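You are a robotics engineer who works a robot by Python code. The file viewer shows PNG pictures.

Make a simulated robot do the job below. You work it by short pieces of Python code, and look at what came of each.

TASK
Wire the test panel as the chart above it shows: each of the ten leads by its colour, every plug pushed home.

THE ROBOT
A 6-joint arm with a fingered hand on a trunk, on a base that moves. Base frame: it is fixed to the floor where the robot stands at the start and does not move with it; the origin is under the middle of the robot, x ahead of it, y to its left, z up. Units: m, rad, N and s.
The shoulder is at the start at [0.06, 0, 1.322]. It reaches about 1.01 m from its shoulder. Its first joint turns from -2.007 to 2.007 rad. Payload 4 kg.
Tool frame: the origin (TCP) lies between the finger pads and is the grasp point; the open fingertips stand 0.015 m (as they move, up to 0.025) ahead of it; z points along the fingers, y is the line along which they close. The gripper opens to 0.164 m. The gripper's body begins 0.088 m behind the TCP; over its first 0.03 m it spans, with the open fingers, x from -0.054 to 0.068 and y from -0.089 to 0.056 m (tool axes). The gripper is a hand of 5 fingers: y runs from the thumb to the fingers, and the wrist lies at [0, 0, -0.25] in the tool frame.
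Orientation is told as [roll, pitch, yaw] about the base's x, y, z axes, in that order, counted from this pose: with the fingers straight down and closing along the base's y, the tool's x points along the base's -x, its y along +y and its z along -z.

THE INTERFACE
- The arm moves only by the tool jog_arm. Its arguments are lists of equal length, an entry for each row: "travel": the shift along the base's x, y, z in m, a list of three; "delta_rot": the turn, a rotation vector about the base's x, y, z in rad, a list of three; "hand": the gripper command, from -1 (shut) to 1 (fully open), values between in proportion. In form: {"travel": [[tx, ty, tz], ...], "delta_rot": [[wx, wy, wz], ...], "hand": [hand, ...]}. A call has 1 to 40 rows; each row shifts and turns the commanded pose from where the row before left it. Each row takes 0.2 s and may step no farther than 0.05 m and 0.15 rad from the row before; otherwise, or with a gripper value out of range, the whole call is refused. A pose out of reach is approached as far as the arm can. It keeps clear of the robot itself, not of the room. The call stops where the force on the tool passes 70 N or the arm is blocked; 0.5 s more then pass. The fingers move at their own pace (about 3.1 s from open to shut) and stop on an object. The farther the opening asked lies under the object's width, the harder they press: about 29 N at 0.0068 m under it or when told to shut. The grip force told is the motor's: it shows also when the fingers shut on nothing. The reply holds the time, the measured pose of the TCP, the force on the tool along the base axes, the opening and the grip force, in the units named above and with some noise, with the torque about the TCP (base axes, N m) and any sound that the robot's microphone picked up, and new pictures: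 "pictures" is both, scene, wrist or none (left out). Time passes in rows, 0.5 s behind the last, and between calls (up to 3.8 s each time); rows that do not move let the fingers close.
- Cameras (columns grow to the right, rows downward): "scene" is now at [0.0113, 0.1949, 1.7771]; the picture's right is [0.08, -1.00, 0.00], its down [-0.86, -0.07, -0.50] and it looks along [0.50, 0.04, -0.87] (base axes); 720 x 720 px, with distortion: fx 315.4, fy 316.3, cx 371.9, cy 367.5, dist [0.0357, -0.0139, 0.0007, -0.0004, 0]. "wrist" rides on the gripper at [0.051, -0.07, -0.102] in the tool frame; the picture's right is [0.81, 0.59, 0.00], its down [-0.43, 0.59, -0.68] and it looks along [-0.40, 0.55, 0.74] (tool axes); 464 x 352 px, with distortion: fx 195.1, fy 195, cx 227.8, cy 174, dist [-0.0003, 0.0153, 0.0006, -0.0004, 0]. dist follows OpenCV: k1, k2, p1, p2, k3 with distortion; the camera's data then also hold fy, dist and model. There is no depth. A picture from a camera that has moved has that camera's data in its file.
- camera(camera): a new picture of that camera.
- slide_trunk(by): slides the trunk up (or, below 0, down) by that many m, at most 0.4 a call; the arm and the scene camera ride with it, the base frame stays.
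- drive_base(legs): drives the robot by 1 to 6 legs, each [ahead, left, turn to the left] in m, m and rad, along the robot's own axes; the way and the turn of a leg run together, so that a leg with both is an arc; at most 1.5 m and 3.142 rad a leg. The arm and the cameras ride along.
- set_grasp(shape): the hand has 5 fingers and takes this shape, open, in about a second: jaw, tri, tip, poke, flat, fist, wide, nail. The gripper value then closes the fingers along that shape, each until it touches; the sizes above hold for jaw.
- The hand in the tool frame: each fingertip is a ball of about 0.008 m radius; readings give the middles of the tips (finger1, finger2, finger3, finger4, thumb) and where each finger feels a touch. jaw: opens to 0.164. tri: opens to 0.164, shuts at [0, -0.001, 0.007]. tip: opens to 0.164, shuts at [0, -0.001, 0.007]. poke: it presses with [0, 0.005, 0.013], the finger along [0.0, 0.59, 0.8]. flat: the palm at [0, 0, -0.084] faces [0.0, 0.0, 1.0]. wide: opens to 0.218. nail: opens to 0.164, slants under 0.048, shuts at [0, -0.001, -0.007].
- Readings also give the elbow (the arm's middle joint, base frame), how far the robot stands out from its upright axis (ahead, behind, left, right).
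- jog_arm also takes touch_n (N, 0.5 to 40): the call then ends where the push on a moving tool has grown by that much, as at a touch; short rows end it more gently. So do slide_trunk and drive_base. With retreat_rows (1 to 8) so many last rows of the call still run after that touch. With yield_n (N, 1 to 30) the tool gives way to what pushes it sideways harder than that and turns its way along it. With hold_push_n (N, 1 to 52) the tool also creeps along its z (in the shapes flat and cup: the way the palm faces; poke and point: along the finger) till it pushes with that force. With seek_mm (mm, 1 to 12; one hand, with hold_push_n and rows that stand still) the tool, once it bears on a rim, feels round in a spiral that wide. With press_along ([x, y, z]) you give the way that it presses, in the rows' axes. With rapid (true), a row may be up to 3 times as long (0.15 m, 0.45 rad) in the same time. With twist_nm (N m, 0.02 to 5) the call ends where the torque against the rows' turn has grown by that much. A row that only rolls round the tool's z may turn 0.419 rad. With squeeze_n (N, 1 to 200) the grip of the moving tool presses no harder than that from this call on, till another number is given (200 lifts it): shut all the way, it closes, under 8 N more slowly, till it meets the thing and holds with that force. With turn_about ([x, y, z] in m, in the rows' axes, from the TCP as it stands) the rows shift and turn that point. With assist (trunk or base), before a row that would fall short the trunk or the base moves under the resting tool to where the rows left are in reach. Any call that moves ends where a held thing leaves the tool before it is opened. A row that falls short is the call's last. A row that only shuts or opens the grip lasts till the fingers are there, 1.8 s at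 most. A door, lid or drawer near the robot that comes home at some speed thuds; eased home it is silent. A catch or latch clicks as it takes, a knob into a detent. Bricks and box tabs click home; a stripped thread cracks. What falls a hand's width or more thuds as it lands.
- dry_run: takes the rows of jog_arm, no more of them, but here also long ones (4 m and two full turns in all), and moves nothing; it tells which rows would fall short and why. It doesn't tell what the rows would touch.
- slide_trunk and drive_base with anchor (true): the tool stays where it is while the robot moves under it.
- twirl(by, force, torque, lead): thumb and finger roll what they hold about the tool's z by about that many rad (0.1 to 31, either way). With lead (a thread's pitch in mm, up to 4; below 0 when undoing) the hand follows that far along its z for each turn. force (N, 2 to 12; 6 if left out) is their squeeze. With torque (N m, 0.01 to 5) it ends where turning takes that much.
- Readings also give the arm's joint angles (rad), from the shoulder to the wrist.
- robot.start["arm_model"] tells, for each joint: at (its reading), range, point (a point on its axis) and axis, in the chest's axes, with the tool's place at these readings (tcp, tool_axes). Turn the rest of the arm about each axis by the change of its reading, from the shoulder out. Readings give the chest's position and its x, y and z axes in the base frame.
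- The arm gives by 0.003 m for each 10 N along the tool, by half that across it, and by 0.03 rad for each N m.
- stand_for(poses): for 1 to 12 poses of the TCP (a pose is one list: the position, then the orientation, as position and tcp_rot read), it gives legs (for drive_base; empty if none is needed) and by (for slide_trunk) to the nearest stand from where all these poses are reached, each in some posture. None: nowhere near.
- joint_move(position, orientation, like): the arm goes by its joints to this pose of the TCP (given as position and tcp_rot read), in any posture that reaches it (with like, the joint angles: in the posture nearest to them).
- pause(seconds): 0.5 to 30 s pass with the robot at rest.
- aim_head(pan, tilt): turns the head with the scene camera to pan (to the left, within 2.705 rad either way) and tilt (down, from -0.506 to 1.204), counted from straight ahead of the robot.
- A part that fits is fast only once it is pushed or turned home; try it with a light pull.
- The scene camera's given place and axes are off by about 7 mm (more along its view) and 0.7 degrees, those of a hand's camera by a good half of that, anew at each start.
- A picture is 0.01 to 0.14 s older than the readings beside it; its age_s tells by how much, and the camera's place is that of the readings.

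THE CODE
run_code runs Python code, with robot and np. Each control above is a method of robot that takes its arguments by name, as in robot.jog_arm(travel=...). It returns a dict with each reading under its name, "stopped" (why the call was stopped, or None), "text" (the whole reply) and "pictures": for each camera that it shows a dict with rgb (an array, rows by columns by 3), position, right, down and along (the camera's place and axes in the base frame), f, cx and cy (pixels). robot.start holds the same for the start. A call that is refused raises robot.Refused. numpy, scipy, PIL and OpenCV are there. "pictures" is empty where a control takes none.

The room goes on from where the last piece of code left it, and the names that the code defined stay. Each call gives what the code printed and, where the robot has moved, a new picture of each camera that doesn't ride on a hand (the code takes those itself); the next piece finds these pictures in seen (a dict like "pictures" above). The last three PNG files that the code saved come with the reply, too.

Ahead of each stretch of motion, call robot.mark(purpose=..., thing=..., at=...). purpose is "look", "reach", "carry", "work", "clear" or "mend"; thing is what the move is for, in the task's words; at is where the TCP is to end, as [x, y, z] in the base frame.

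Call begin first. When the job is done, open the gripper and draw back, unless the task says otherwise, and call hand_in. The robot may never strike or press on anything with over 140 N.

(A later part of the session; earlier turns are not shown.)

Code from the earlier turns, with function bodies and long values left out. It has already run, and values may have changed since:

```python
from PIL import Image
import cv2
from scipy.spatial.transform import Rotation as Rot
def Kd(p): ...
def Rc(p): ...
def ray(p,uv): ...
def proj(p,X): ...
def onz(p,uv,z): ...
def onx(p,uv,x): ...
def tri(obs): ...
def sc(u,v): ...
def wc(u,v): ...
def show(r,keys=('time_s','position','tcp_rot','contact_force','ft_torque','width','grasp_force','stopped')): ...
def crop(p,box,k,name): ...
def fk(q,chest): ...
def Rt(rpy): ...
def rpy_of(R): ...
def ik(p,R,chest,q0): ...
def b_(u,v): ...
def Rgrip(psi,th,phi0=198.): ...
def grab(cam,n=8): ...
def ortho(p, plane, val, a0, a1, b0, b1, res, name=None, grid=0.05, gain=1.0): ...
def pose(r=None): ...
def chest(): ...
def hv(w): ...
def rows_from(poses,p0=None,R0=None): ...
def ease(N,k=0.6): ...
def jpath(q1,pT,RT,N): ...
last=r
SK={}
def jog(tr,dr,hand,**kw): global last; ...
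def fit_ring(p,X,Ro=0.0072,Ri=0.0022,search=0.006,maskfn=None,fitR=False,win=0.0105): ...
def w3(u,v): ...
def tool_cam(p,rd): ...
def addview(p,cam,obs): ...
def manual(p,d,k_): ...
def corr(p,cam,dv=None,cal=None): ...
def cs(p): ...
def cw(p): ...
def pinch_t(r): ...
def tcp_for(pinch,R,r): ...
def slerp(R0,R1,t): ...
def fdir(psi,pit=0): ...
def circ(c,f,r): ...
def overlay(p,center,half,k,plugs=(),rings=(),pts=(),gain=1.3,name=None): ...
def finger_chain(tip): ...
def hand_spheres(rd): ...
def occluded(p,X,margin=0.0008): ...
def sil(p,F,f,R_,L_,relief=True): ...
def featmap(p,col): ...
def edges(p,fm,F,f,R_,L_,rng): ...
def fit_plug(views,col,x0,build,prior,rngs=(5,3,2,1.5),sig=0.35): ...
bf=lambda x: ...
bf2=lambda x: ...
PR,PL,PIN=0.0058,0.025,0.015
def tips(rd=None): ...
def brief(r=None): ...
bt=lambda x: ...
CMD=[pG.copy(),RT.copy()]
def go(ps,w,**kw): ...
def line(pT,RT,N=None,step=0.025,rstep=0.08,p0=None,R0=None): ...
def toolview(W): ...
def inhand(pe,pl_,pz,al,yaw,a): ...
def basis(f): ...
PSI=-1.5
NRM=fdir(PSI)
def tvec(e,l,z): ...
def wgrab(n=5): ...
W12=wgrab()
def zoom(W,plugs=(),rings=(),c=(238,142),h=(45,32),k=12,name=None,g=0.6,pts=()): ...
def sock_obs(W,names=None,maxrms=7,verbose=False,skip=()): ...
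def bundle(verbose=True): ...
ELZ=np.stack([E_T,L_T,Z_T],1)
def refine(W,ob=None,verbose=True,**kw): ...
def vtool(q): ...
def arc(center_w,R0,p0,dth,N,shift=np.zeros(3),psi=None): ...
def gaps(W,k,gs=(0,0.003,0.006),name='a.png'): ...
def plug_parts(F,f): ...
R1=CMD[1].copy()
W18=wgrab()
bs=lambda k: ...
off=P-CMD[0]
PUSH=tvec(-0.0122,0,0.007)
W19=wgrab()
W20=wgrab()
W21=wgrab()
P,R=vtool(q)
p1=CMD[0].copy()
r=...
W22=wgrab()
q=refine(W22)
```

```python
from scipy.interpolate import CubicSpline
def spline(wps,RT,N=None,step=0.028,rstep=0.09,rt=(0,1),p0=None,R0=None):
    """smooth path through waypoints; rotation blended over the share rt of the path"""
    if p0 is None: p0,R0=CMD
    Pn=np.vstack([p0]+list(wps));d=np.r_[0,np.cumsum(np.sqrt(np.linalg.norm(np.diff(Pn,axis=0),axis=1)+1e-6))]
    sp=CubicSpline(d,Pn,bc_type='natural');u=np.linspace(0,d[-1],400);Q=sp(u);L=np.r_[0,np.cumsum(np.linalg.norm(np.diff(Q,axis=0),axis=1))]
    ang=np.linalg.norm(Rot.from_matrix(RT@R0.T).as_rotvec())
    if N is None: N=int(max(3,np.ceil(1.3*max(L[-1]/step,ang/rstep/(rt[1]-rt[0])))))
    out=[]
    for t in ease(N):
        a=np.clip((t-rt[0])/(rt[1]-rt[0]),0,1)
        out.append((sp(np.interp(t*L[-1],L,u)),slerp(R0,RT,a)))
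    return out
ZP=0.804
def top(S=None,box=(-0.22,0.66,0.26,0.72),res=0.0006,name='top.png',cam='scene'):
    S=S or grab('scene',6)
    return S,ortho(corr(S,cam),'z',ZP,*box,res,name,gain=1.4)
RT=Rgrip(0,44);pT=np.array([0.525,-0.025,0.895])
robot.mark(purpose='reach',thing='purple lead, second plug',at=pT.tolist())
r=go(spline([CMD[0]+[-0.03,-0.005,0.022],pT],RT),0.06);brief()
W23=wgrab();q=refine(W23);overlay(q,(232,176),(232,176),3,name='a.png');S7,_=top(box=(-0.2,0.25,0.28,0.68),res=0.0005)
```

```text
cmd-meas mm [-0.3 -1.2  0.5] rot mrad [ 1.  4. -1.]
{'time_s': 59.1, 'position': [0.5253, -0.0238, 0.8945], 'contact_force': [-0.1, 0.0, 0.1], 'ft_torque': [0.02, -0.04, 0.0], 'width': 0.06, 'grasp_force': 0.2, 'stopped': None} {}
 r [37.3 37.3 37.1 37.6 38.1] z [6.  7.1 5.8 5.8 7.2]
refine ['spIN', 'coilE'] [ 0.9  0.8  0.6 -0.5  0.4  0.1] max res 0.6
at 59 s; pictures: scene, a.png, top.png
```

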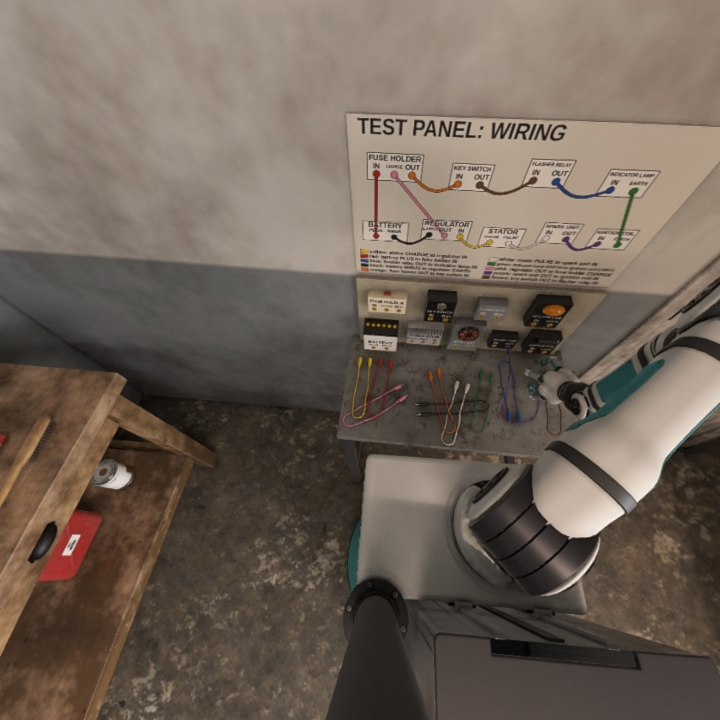

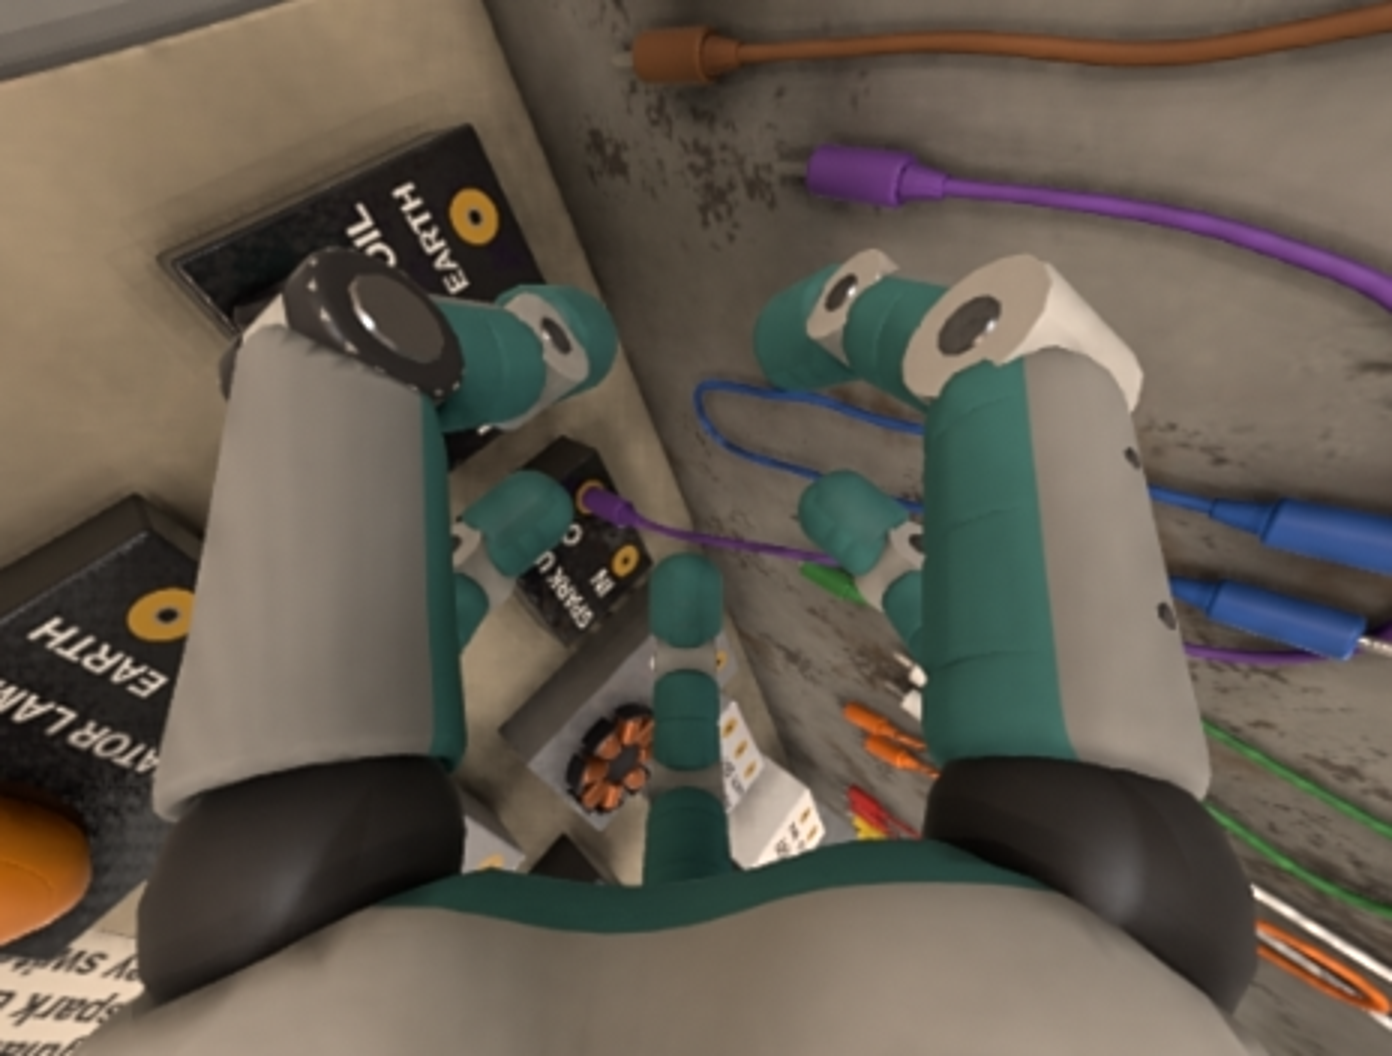

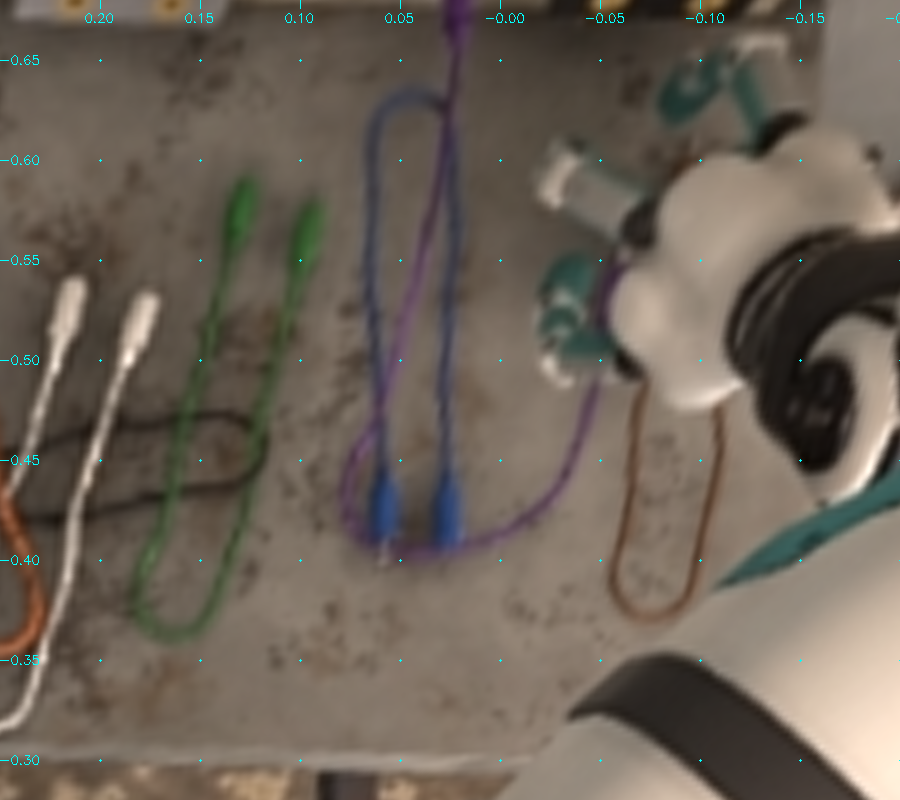

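```python
def find_plug(views,col,uv0,uv1=None,psi=None,F0=None,prior=(.004,.004,6),name='fit.png',h=(45,32),k=10):
    """uv0: pixel near the front face centre, uv1: pixel near the rear end, in views[0]"""
    if F0 is None:
        a=onz(views[0],uv0,ZP);b=onz(views[0],uv1,ZP);psi=np.degrees(np.arctan2(*(a-b)[1::-1]));F0=a
    o=fit_plug(views,col,[F0[0],F0[1],psi],lambda x:(np.r_[x[:2],ZP],fdir(x[2]),PR,PL),prior)
    F=np.r_[o[0][:2],ZP];psi=o[0][2];print('plug',col,F,round(psi,1),'sd',o[1],o[2:])
    if name:
        ims=[zoom(v,[(F,fdir(psi))],c=proj(v,F-0.012*fdir(psi)),h=h if v['f']<300 else (h[0]//3,h[1]//3),k=k if v['f']<300 else k*3,g=0.7) for v in views]
        H=min(i.shape[0] for i in ims);Image.fromarray(np.hstack([i[:H] for i in ims])).save(name)
    return F,psi
THP=39;WO=0.041;WG=0.018;APIN=0.0215;ZT=0.8068
rw=lambda w:(w+0.016)/2-0.0003
def pick_pose(F,psi,w,dz=0,th=None,a=None):
    R=Rgrip(psi,THP if th is None else th);pin=F-(APIN if a is None else a)*fdir(psi);pin=np.r_[pin[:2],ZT+dz]
    return tcp_for(pin,R,rw(w)),R
OFF=np.zeros(3)
def update_off(q,gain=0.6):
    global OFF
    P,R=vtool(q);d=P-CMD[0];OFF=OFF+gain*(d-OFF);print('vis-cmd',np.round(d*1e3,1),'OFF',np.round(OFF*1e3,1))
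OFF=np.array([0,0.0015,0]);update_off(W23['q'])
F,psi=find_plug([W23['q']],'purple',w3(822,170),w3(935,184))
pT,RT=pick_pose(F,psi,WO,dz=0.012);pT=pT-OFF
robot.mark(purpose='reach',thing='purple lead, second plug',at=(pT-[0,0,0.012]).tolist())
r=go(spline([pT+[0,0.003,0.02],pT],RT,step=0.02),WO);brief()
W24=wgrab();q=refine(W24);update_off(q);F2,psi2=find_plug([q],'purple',None,psi=psi,F0=F,name='b.png')
```

```text
vis-cmd [-0.2  1.8  0.2] OFF [-0.1  1.7  0.1]
plug purple [ 0.544  -0.0603  0.804 ] -11.0 sd [0.0002 0.0001 0.2749] ([39], 0.1)
   cmd-meas mm [ 1.9 -1.5 -0.8] rot mrad [-2.  2. -4.]
{'time_s': 60.6, 'position': [0.5342, -0.0589, 0.8393], 'contact_force': [-0.1, -0.6, 0.1], 'ft_torque': [-0.01, 0.0, 0.02], 'width': 0.0422, 'grasp_force': 0.1, 'stopped': None} {}
 r [29.4 27.4 27.6 27.7 28.2] z [5.9 6.  5.8 5.9 6. ]
refine [] [0. 0. 0. 0. 0. 0.] max res None
vis-cmd [-0.3  2.2 -0.1] OFF [-0.2  2.  -0. ]
plug purple [ 0.5453 -0.0601  0.804 ] -11.0 sd [0.0002 0.0002 0.5917] ([18], 0.1)
at 61 s; pictures: scene, fit.png, b.png
```

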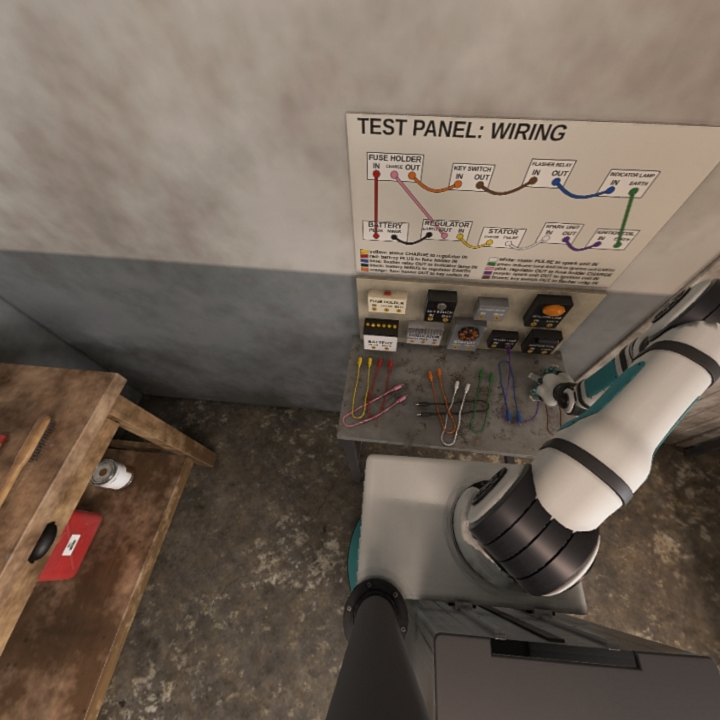

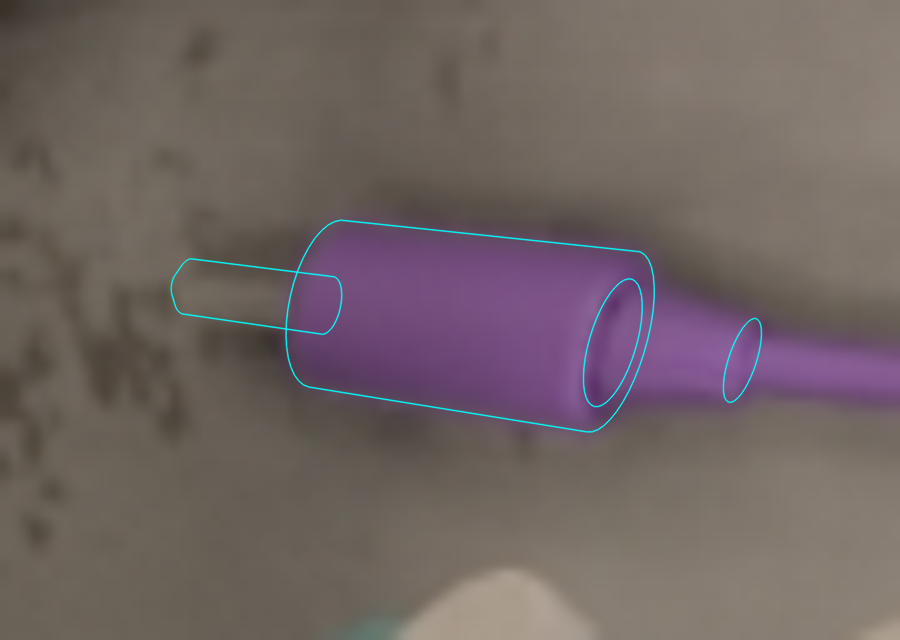

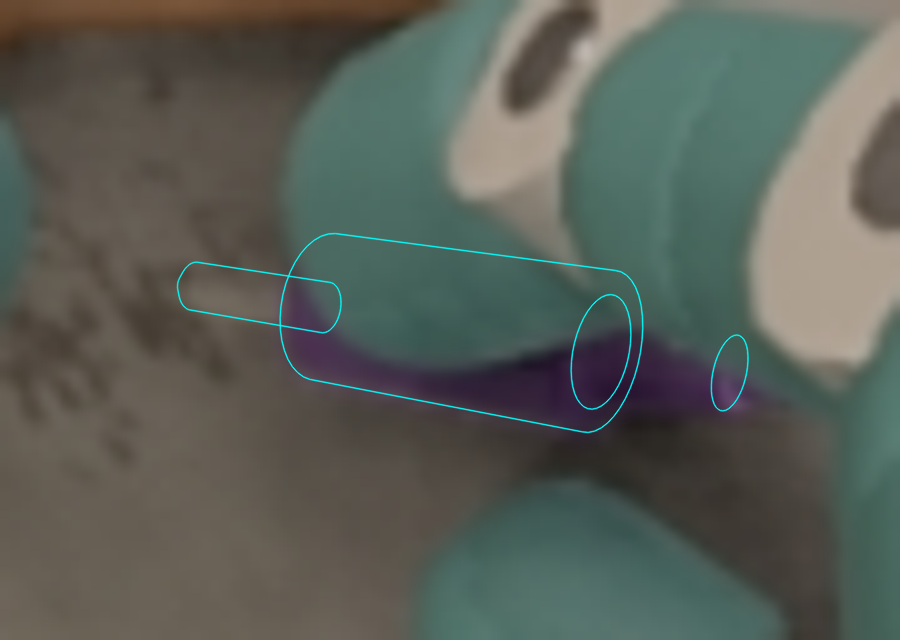

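```python
def close_rows(F,psi,th=None,a=None,wo=None):
    wo=WO if wo is None else wo
    ws=list(np.linspace(wo,WG,6)[1:]);ps=[];w=[]
    p,R=pick_pose(F,psi,wo,0,th,a)
    for i,x in enumerate(ws):
        p,R=pick_pose(F,psi,ws[min(i+0,len(ws)-1)],0,th,a);ps.append((p-OFF,R));w.append(x)
    return ps+[ps[-1]]*2,w+[WG]*2
F=(F+F2)/2
ps=[(pick_pose(F,psi,WO,dz=d)[0]-OFF,RT) for d in (0.007,0.003,0.001,0)]
c,w=close_rows(F,psi)
r=go(ps+c,[WO]*4+w);brief();print(tips()[:2])
W25=wgrab();zoom(toolview(W25),name='a.png',g=0.5);
```

```text
cmd-meas mm [ 0.8 -0.7 -0.8] rot mrad [-1.  2. -5.]
{'time_s': 63.3, 'position': [0.529, -0.0586, 0.8215], 'contact_force': [-0.5, 1.0, -0.7], 'ft_torque': [0.0, 0.0, 0.0], 'width': 0.0238, 'grasp_force': 25.9, 'stopped': None} {'mean force': [-0.18, 0.2, -0.02], 'touch': [[0.0079, -0.0049, 0.005], None, None, None, None]}
 r [12.3 13.   6.8  7.7  9.4] z [ 2.2  2.1  0.5 -0.8  1.5]
[[ 0.5228 -0.0673  0.815 ]
 [ 0.5266 -0.0473  0.8152]]
at 63 s; pictures: scene, a.png
```

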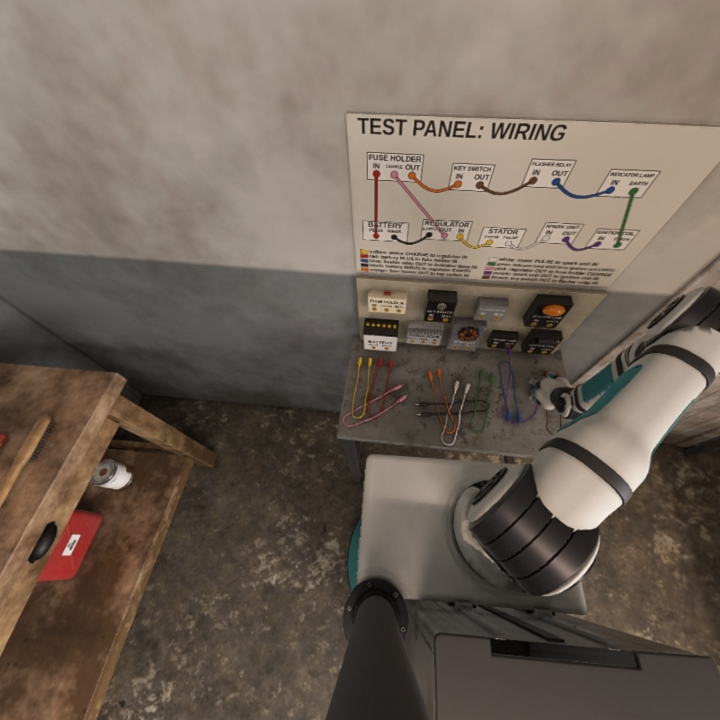

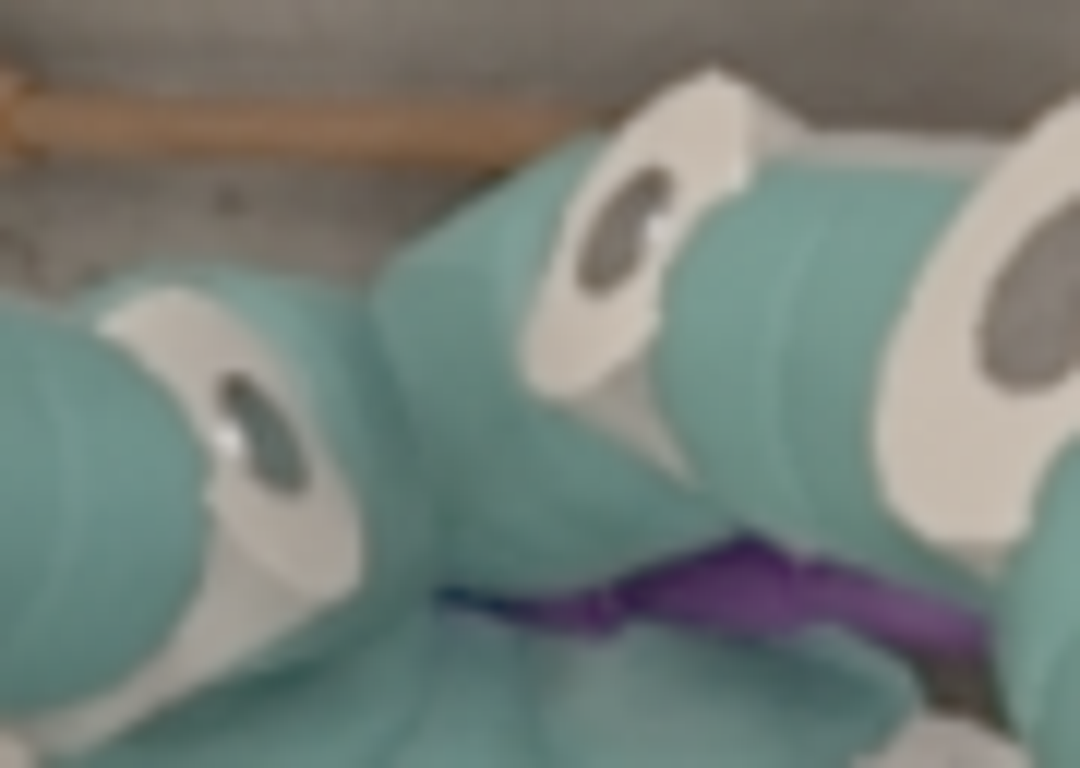

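```python
print(last['text'][:600])
q=refine(W25)
a=zoom(q,[(F,fdir(psi))],k=8,g=0.5,pts=tips());
b=zoom(toolview(W25),[inhand(-0.0145,0,0.0065,39,0,0.0215)],k=8,g=0.5)
Image.fromarray(np.hstack([a,b])).save('a.png');overlay(q,(232,176),(232,176),3,name='b.png');
```

```text
time_s: 63.3
position: [0.529, -0.0586, 0.8215]
tcp_rot: [-0.245, -0.644, 0.209]
contact_force: [-0.5, 1.0, -0.7]
mean force: [-0.18, 0.2, -0.02]
ft_torque: [0.0, 0.0, 0.0]
width: 0.0238
grasp_force: 25.9
shape: jaw
fingertips: [[0.0102, -0.0069, 0.0022], [0.0038, 0.0124, 0.0021], [-0.0035, 0.0058, 0.0005], [-0.0072, -0.0028, -0.0008], [-0.0001, -0.0094, 0.0015]]
touch: [[0.0079, -0.0049, 0.005], -, -, -, -]
joint angles: [0.77, 1.206, 0.0, 1.803, -0.689, -0.578, -1.749]
elbow: [0.307, 0.0347, 1.4135]
joints allow a turn about the tool's z of: [4.712, -1.222]
trunk travel left (down, up): [-0.
refine [] [0. 0. 0. 0. 0. 0.] max res None
at 63 s; pictures: a.png, b.png
```

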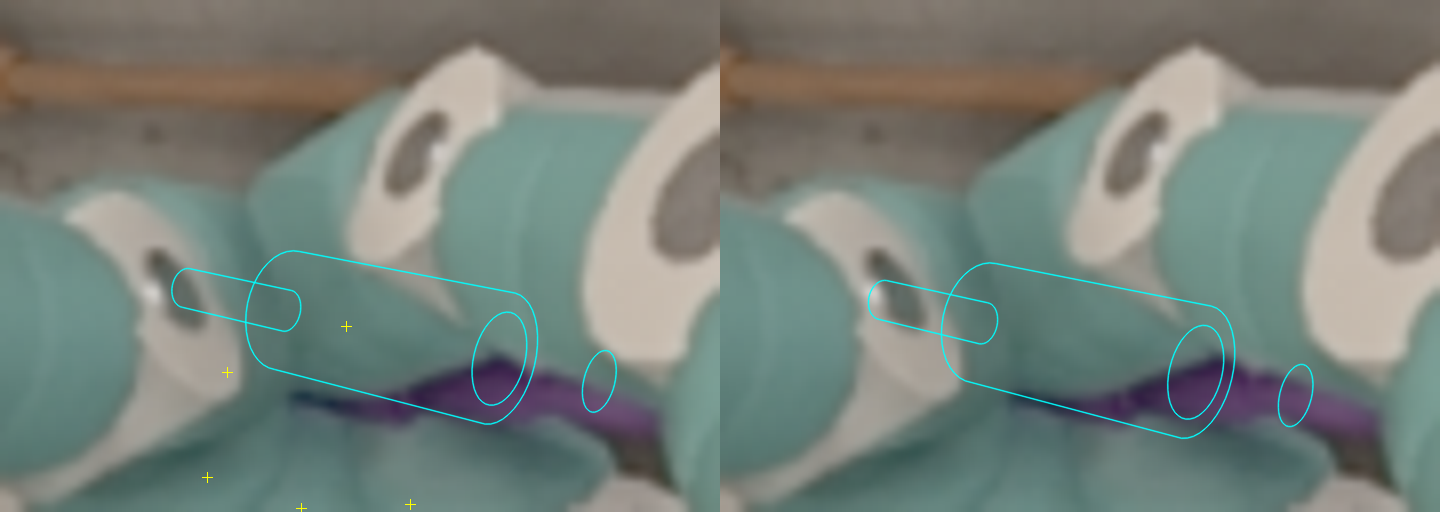

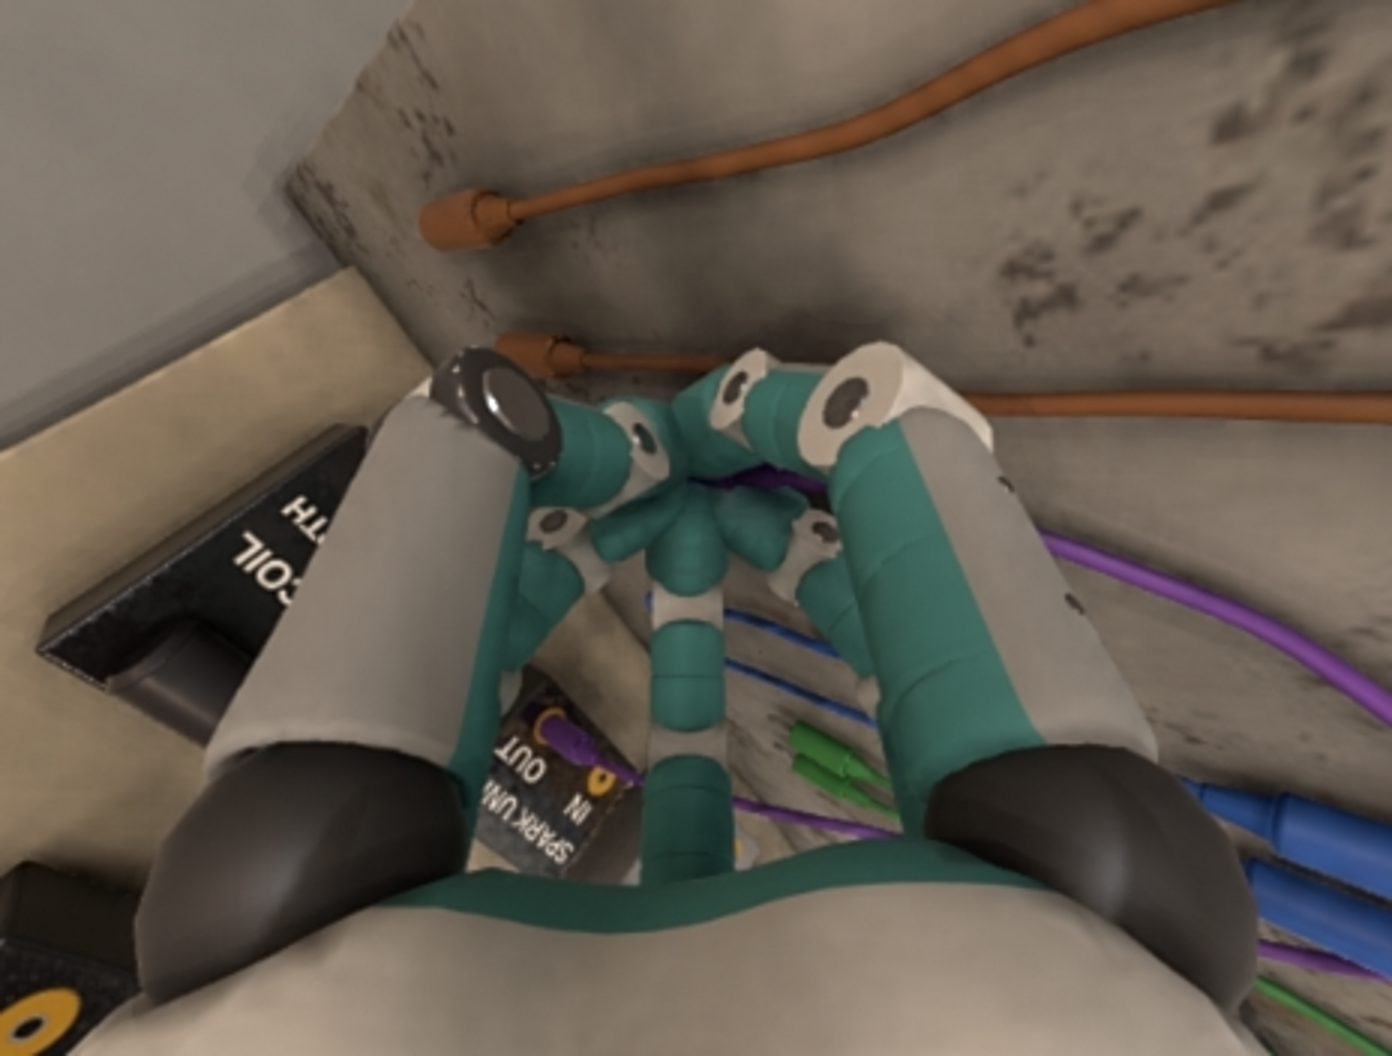

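```python
def Rins(th,roll=0,dpsi=0):
    return Rot.from_rotvec(-np.radians(roll)*NRM).as_matrix()@Rgrip(PSI+dpsi,th)
p1=CMD[0].copy();RT=slerp(CMD[1],Rins(52,20),0.4)
robot.mark(purpose='carry',thing='purple lead to ignition coil IN',at=(p1+[0.01,0.008,0.045]).tolist())
r=go(spline([p1+[0,0,0.02],p1+[0.01,0.008,0.045]],RT,N=6,rt=(0.3,1)),WG);brief();print(r['fingertips'])
W26=wgrab();q=refine(W26)
Image.fromarray(np.hstack([zoom(toolview(W),k=8,g=0.5,c=(250,152)) for W in (W25,W26)])).save('a.png');overlay(q,(232,176),(232,176),3,name='b.png');
```

```text
cmd-meas mm [ 1.8 -1.3 -1.5] rot mrad [ 3. -3. -0.]
{'time_s': 65.0, 'position': [0.538, -0.05, 0.8672], 'contact_force': [0.2, -0.2, -0.2], 'ft_torque': [0.0, -0.02, 0.01], 'width': 0.0165, 'grasp_force': 0.0, 'stopped': None} {'touch': [[0.0151, -0.0001, 0.0095], [0.0129, 0.0098, 0.0088], None, None, None]}
 r [15.8 17.  14.3 14.5 15.8] z [7.1 6.4 5.8 5.6 5.7]
[[0.0145, -0.0063, 0.0071], [0.0088, 0.0145, 0.0064], [-0.008, 0.0119, 0.0058], [-0.0139, -0.0043, 0.0056], [0.0005, -0.0158, 0.0057]]
refine ['lampE'] [ 0.3  0.1  0.3  0.   0.2 -0.1] max res 0.2
at 65 s; pictures: scene, a.png, b.png
```

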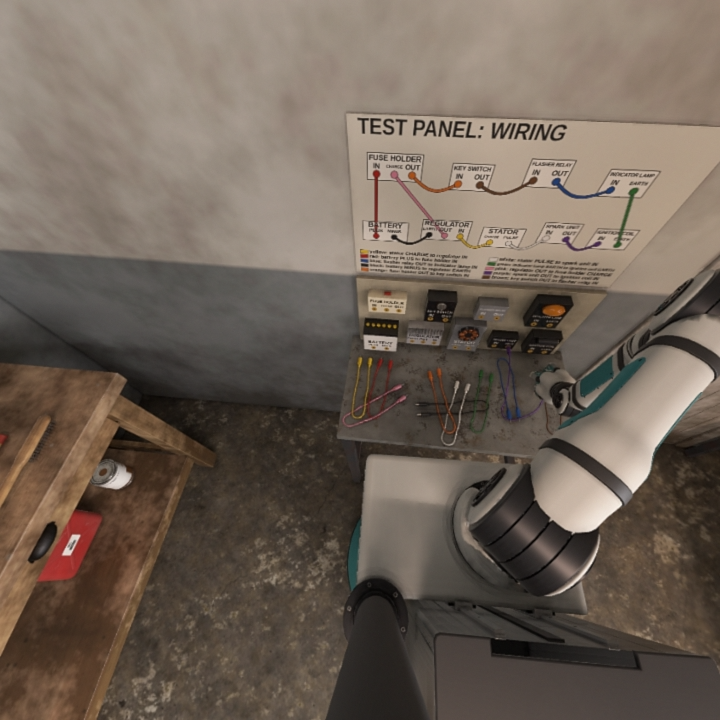

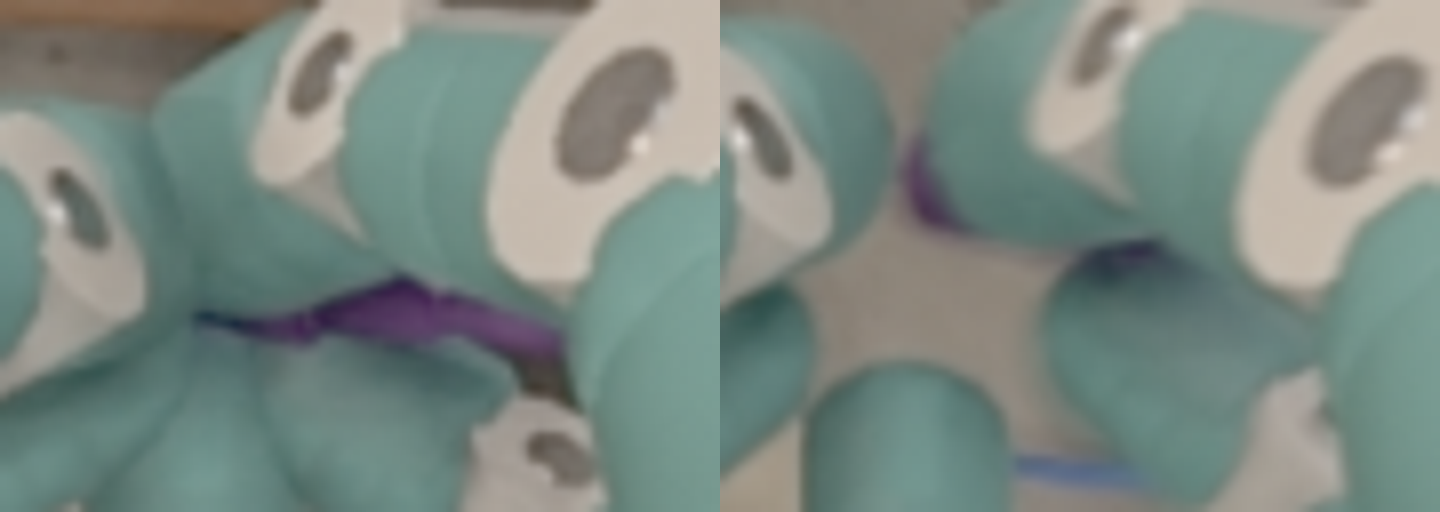

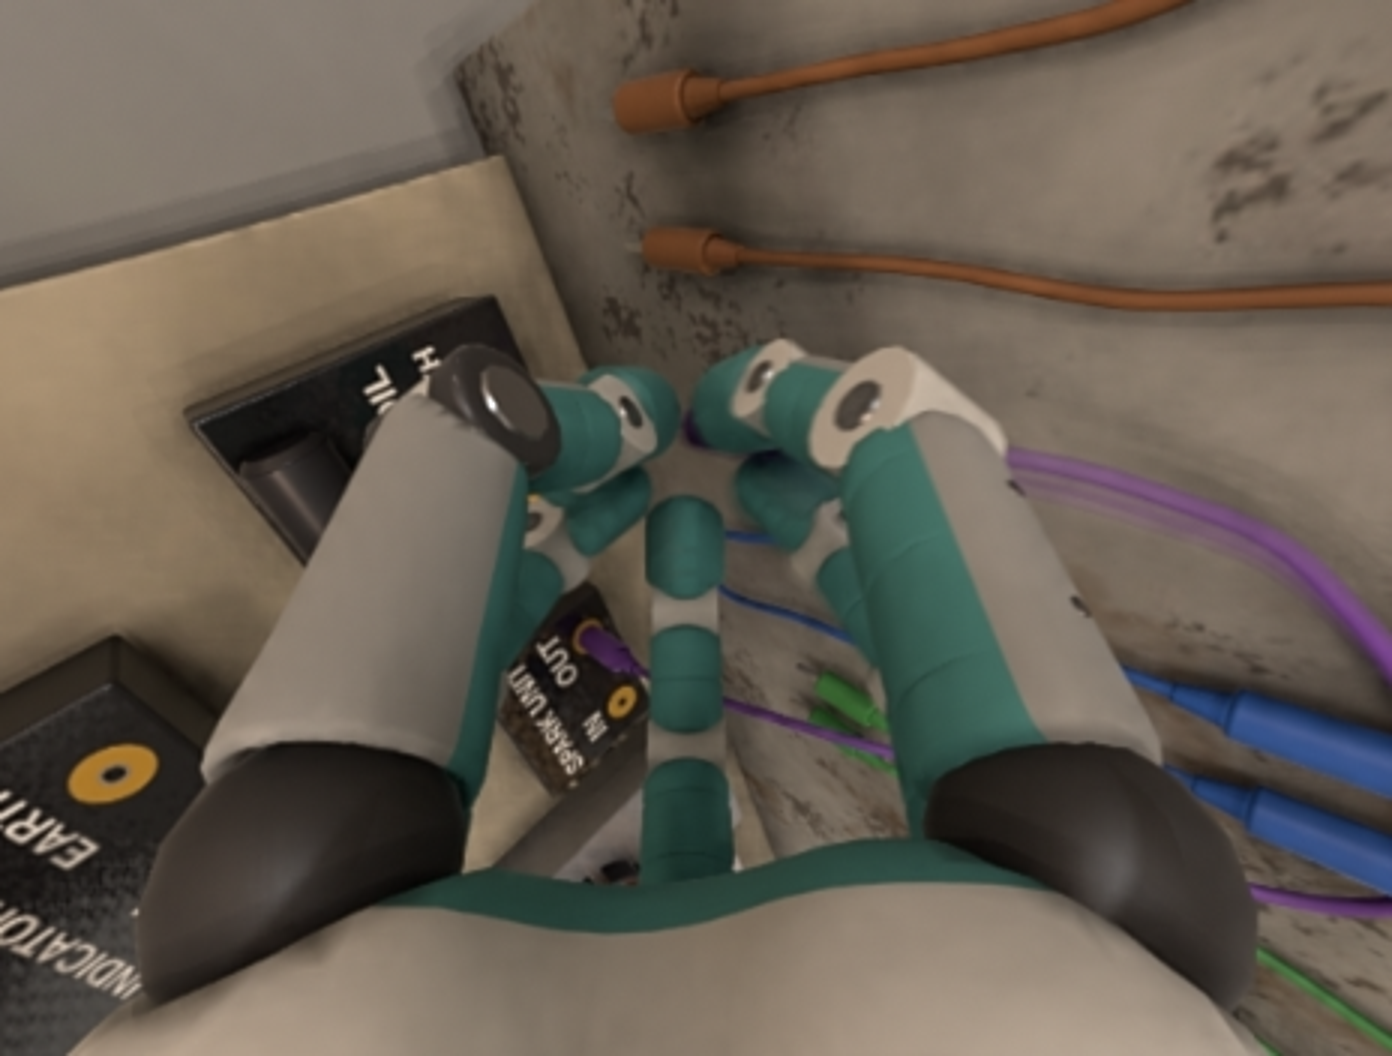

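```python
rs=[robot.camera(camera='wrist') for i in range(6)]
print([x['pictures']['wrist']['age_s'] for x in rs],[list(x.keys()) for x in rs[:1]])
I=[x['pictures']['wrist']['rgb'].astype(float) for x in rs]
print([np.abs(cv2.blur(a-I[-1],(3,3))).max().round() for a in I]);print([x['pictures']['wrist']['position'] for x in rs])
W27=wgrab();q=refine(W27)
ims=[]
for al,pe,pl_,pz,a in ((40,-0.0175,-0.0015,0.0115,0.0185),(43,-0.0175,-0.0015,0.0115,0.0195)):
    ims.append(zoom(toolview(W27),[inhand(pe,pl_,pz,al,0,a)],k=10,c=(243,142),h=(35,24),g=0.5))
Image.fromarray(np.vstack([np.hstack(ims),np.hstack([zoom(toolview(W),k=10,c=(243,142),h=(35,24),g=0.5) for W in(W27,W12)])])).save('a.png')
```

```text
[0.048, 0.048, 0.048, 0.048, 0.048, 0.048] [['stopped', 'text', 'taken', 'pictures']]
[np.float64(15.0), np.float64(10.0), np.float64(11.0), np.float64(3.0), np.float64(11.0), np.float64(0.0)]
[array([ 0.4398, -0.1139,  0.9301]), array([ 0.4398, -0.1139,  0.9301]), array([ 0.4398, -0.1139,  0.9301]), array([ 0.4398, -0.1139,  0.9301]), array([ 0.4398, -0.1139,  0.9301]), array([ 0.4398, -0.1139,  0.9301])]
refine [] [0. 0. 0. 0. 0. 0.] max res None
at 66 s; pictures: a.png
```

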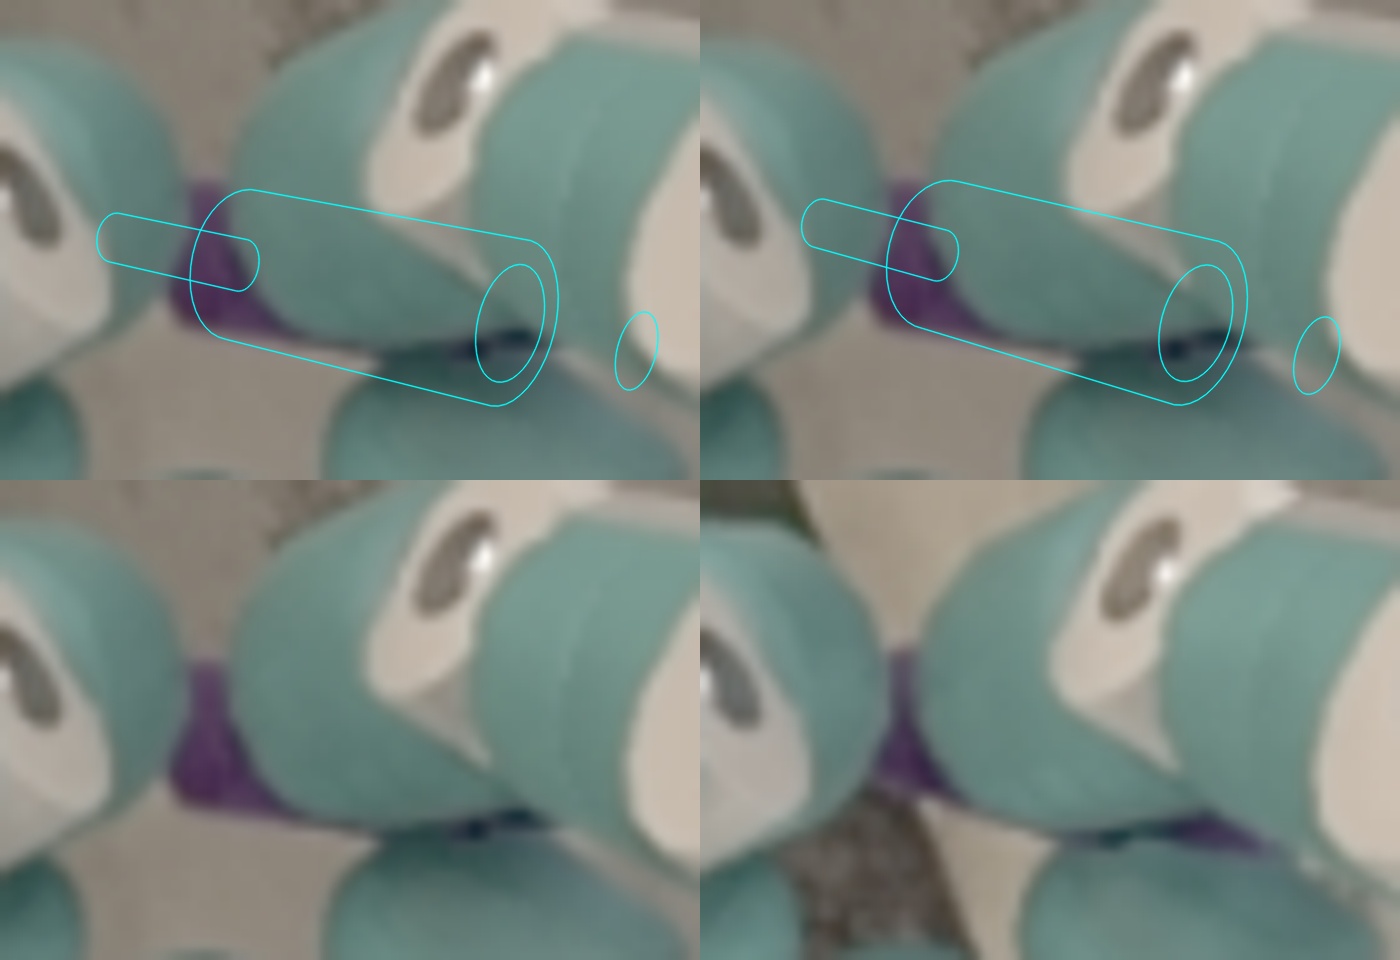

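```python
F_,f_=inhand(-0.0175,-0.0015,0.0115,35,0,0.021);tip_t=F_+PIN*f_
RT=Rins(48,20);pT=SK['coilIN']-0.016*NRM-RT@tip_t-OFF
robot.mark(purpose='carry',thing='purple lead to ignition coil IN',at=pT.tolist())
r=go(spline([(CMD[0]+pT)/2+[0,0,0.008],pT],RT,N=7),WG);brief();print(r['fingertips'])
W28=wgrab();q=refine(W28);update_off(q)
Image.fromarray(np.hstack([zoom(toolview(W),k=10,c=(243,142),h=(35,24),g=0.5) for W in (W27,W28)])).save('a.png');overlay(q,(232,176),(232,176),3,rings=[SK['coilIN']],name='b.png');
```

```text
cmd-meas mm [ 1.5 -2.9 -1.1] rot mrad [ 0.  2. -5.]
{'time_s': 68.2, 'position': [0.5962, -0.0195, 0.868], 'contact_force': [1.1, -0.1, 1.0], 'ft_torque': [0.01, -0.01, -0.01], 'width': 0.0178, 'grasp_force': 0.1, 'stopped': None} {'touch': [[0.0161, -0.0002, 0.0137], [0.0135, 0.0107, 0.0118], None, None, None]}
 r [17.5 17.8 16.9 17.  16.5] z [6.9 7.  6.3 6.1 6.4]
[[0.0167, -0.0052, 0.0069], [0.0116, 0.0135, 0.007], [-0.0098, 0.0138, 0.0063], [-0.0158, -0.0063, 0.0061], [-0.0003, -0.0165, 0.0064]]
refine ['spIN', 'coilE'] [1.2 0.2 1.1 0.  0.4 0.1] max res 0.5
vis-cmd [-0.1  2.5  0.3] OFF [-0.1  2.3  0.2]
at 68 s; pictures: scene, a.png, b.png
```

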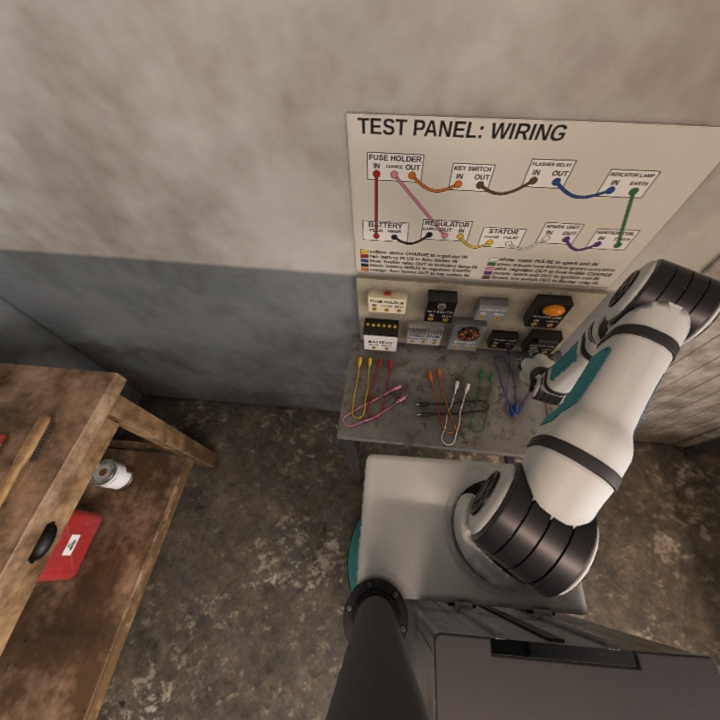

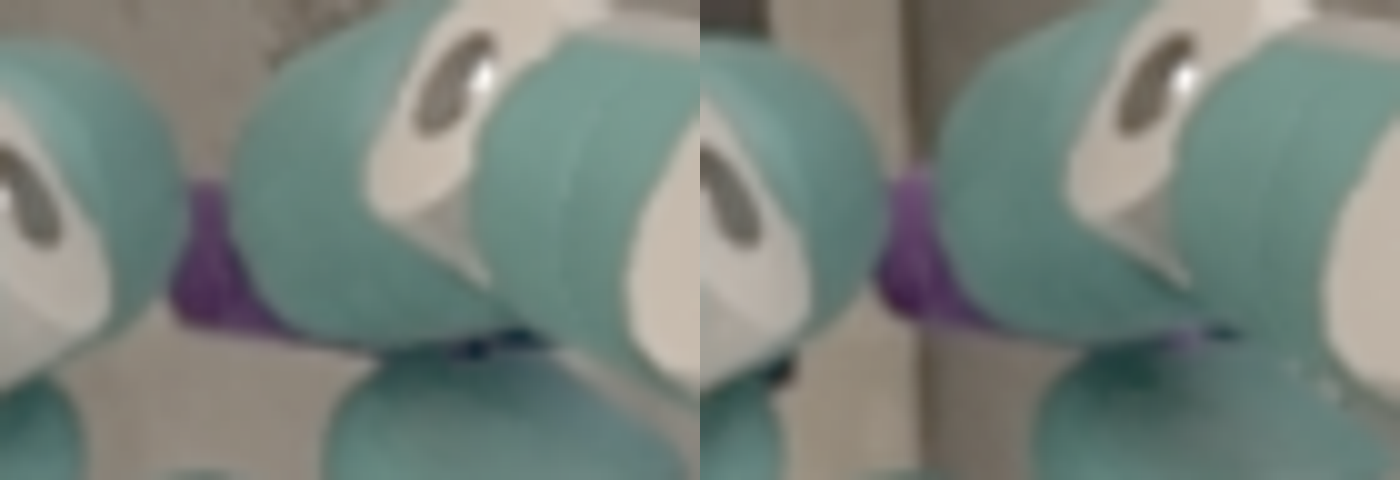

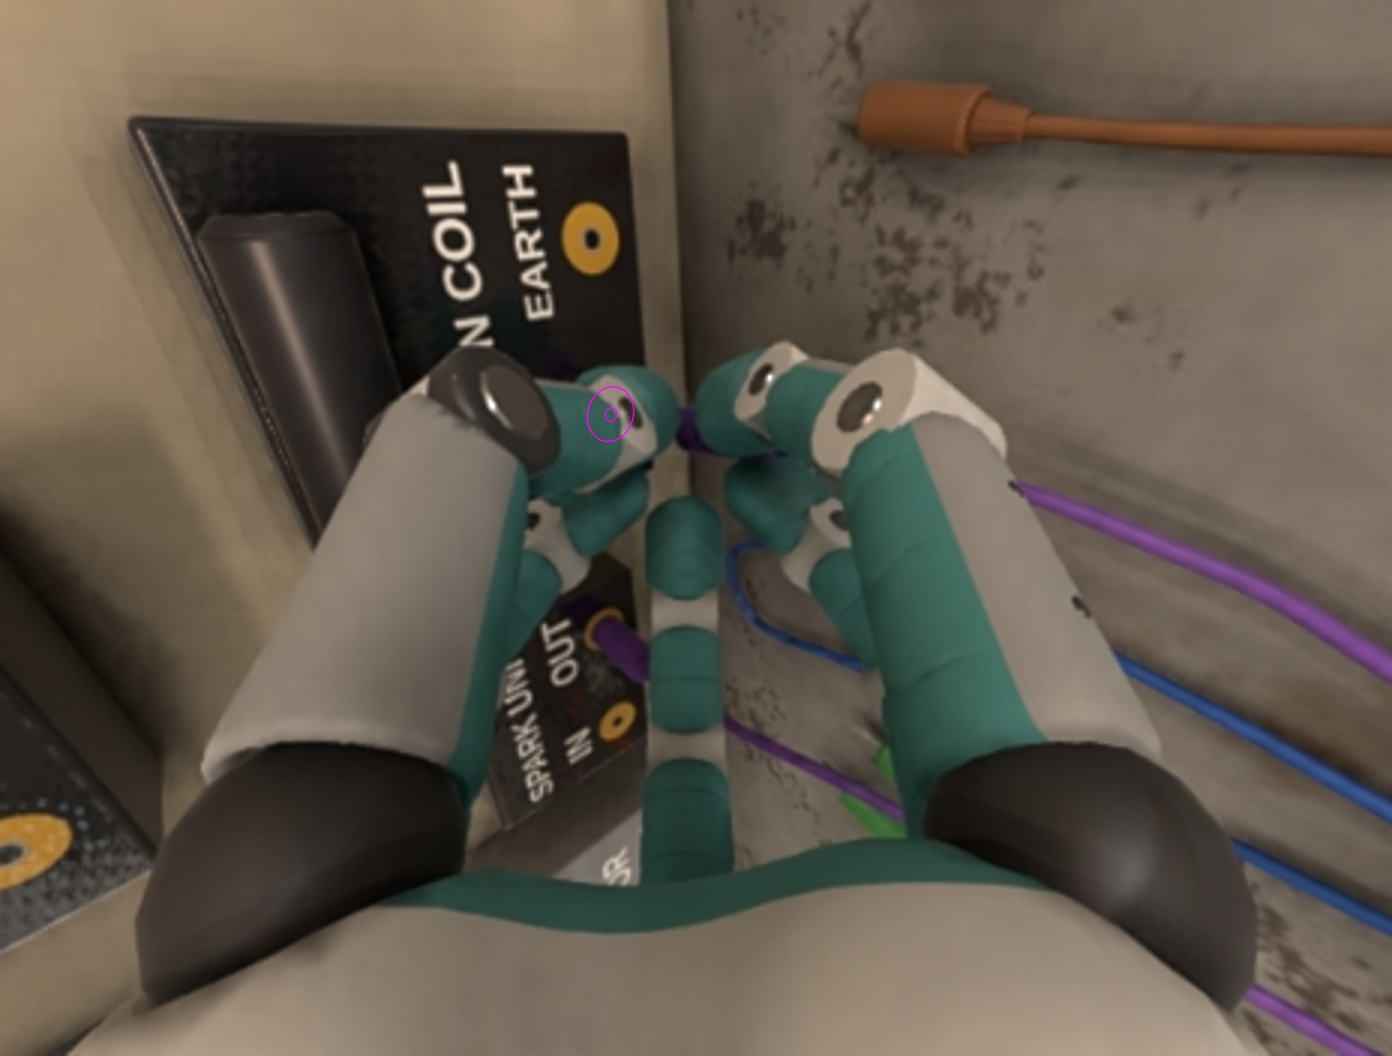

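```python
Fv=np.array([0.585,-0.026,ZP]);pT,RT=pick_pose(Fv,PSI,WG,0,th=40);pT=pT-OFF
robot.mark(purpose='mend',thing='purple lead, seat the plug in the pinch again',at=pT.tolist())
ps=spline([pT+[0,0,0.012]],RT,N=6)+[(pT+[0,0,d],RT) for d in (0.008,0.005,0.003,0.001,0,-0.0007,-0.0007,-0.0007)]
r=go(ps,WG,squeeze_n=8);brief();print(r['fingertips']);print(tips()[:2])
W29=wgrab(3);Image.fromarray(np.hstack([zoom(toolview(W),k=10,c=(243,142),h=(35,24),g=0.5) for W in (W28,W29)])).save('a.png')
```

```text
cmd-meas mm [-1.4  0.3 -3.3] rot mrad [ 3.  6. -0.]
{'time_s': 71.8, 'position': [0.5709, -0.0282, 0.8233], 'contact_force': [0.3, -0.2, 9.7], 'ft_torque': [0.0, 0.02, -0.01], 'width': 0.0179, 'grasp_force': 0.1, 'stopped': None} {'mean force': [0.06, 0.08, 8.6], 'touch': [[0.0137, -0.0004, 0.0078], [0.011, 0.0078, 0.0087], None, None, None]}
 r [15.7 15.3 16.9 17.  16.5] z [6.4 6.8 6.3 6.1 6.4]
[[0.0145, -0.0059, 0.0064], [0.008, 0.0131, 0.0068], [-0.0098, 0.0138, 0.0063], [-0.0158, -0.0063, 0.0061], [-0.0003, -0.0165, 0.0064]]
[[ 0.5657 -0.0382  0.8107]
 [ 0.5667 -0.0181  0.8105]]
at 72 s; pictures: scene, a.png
```

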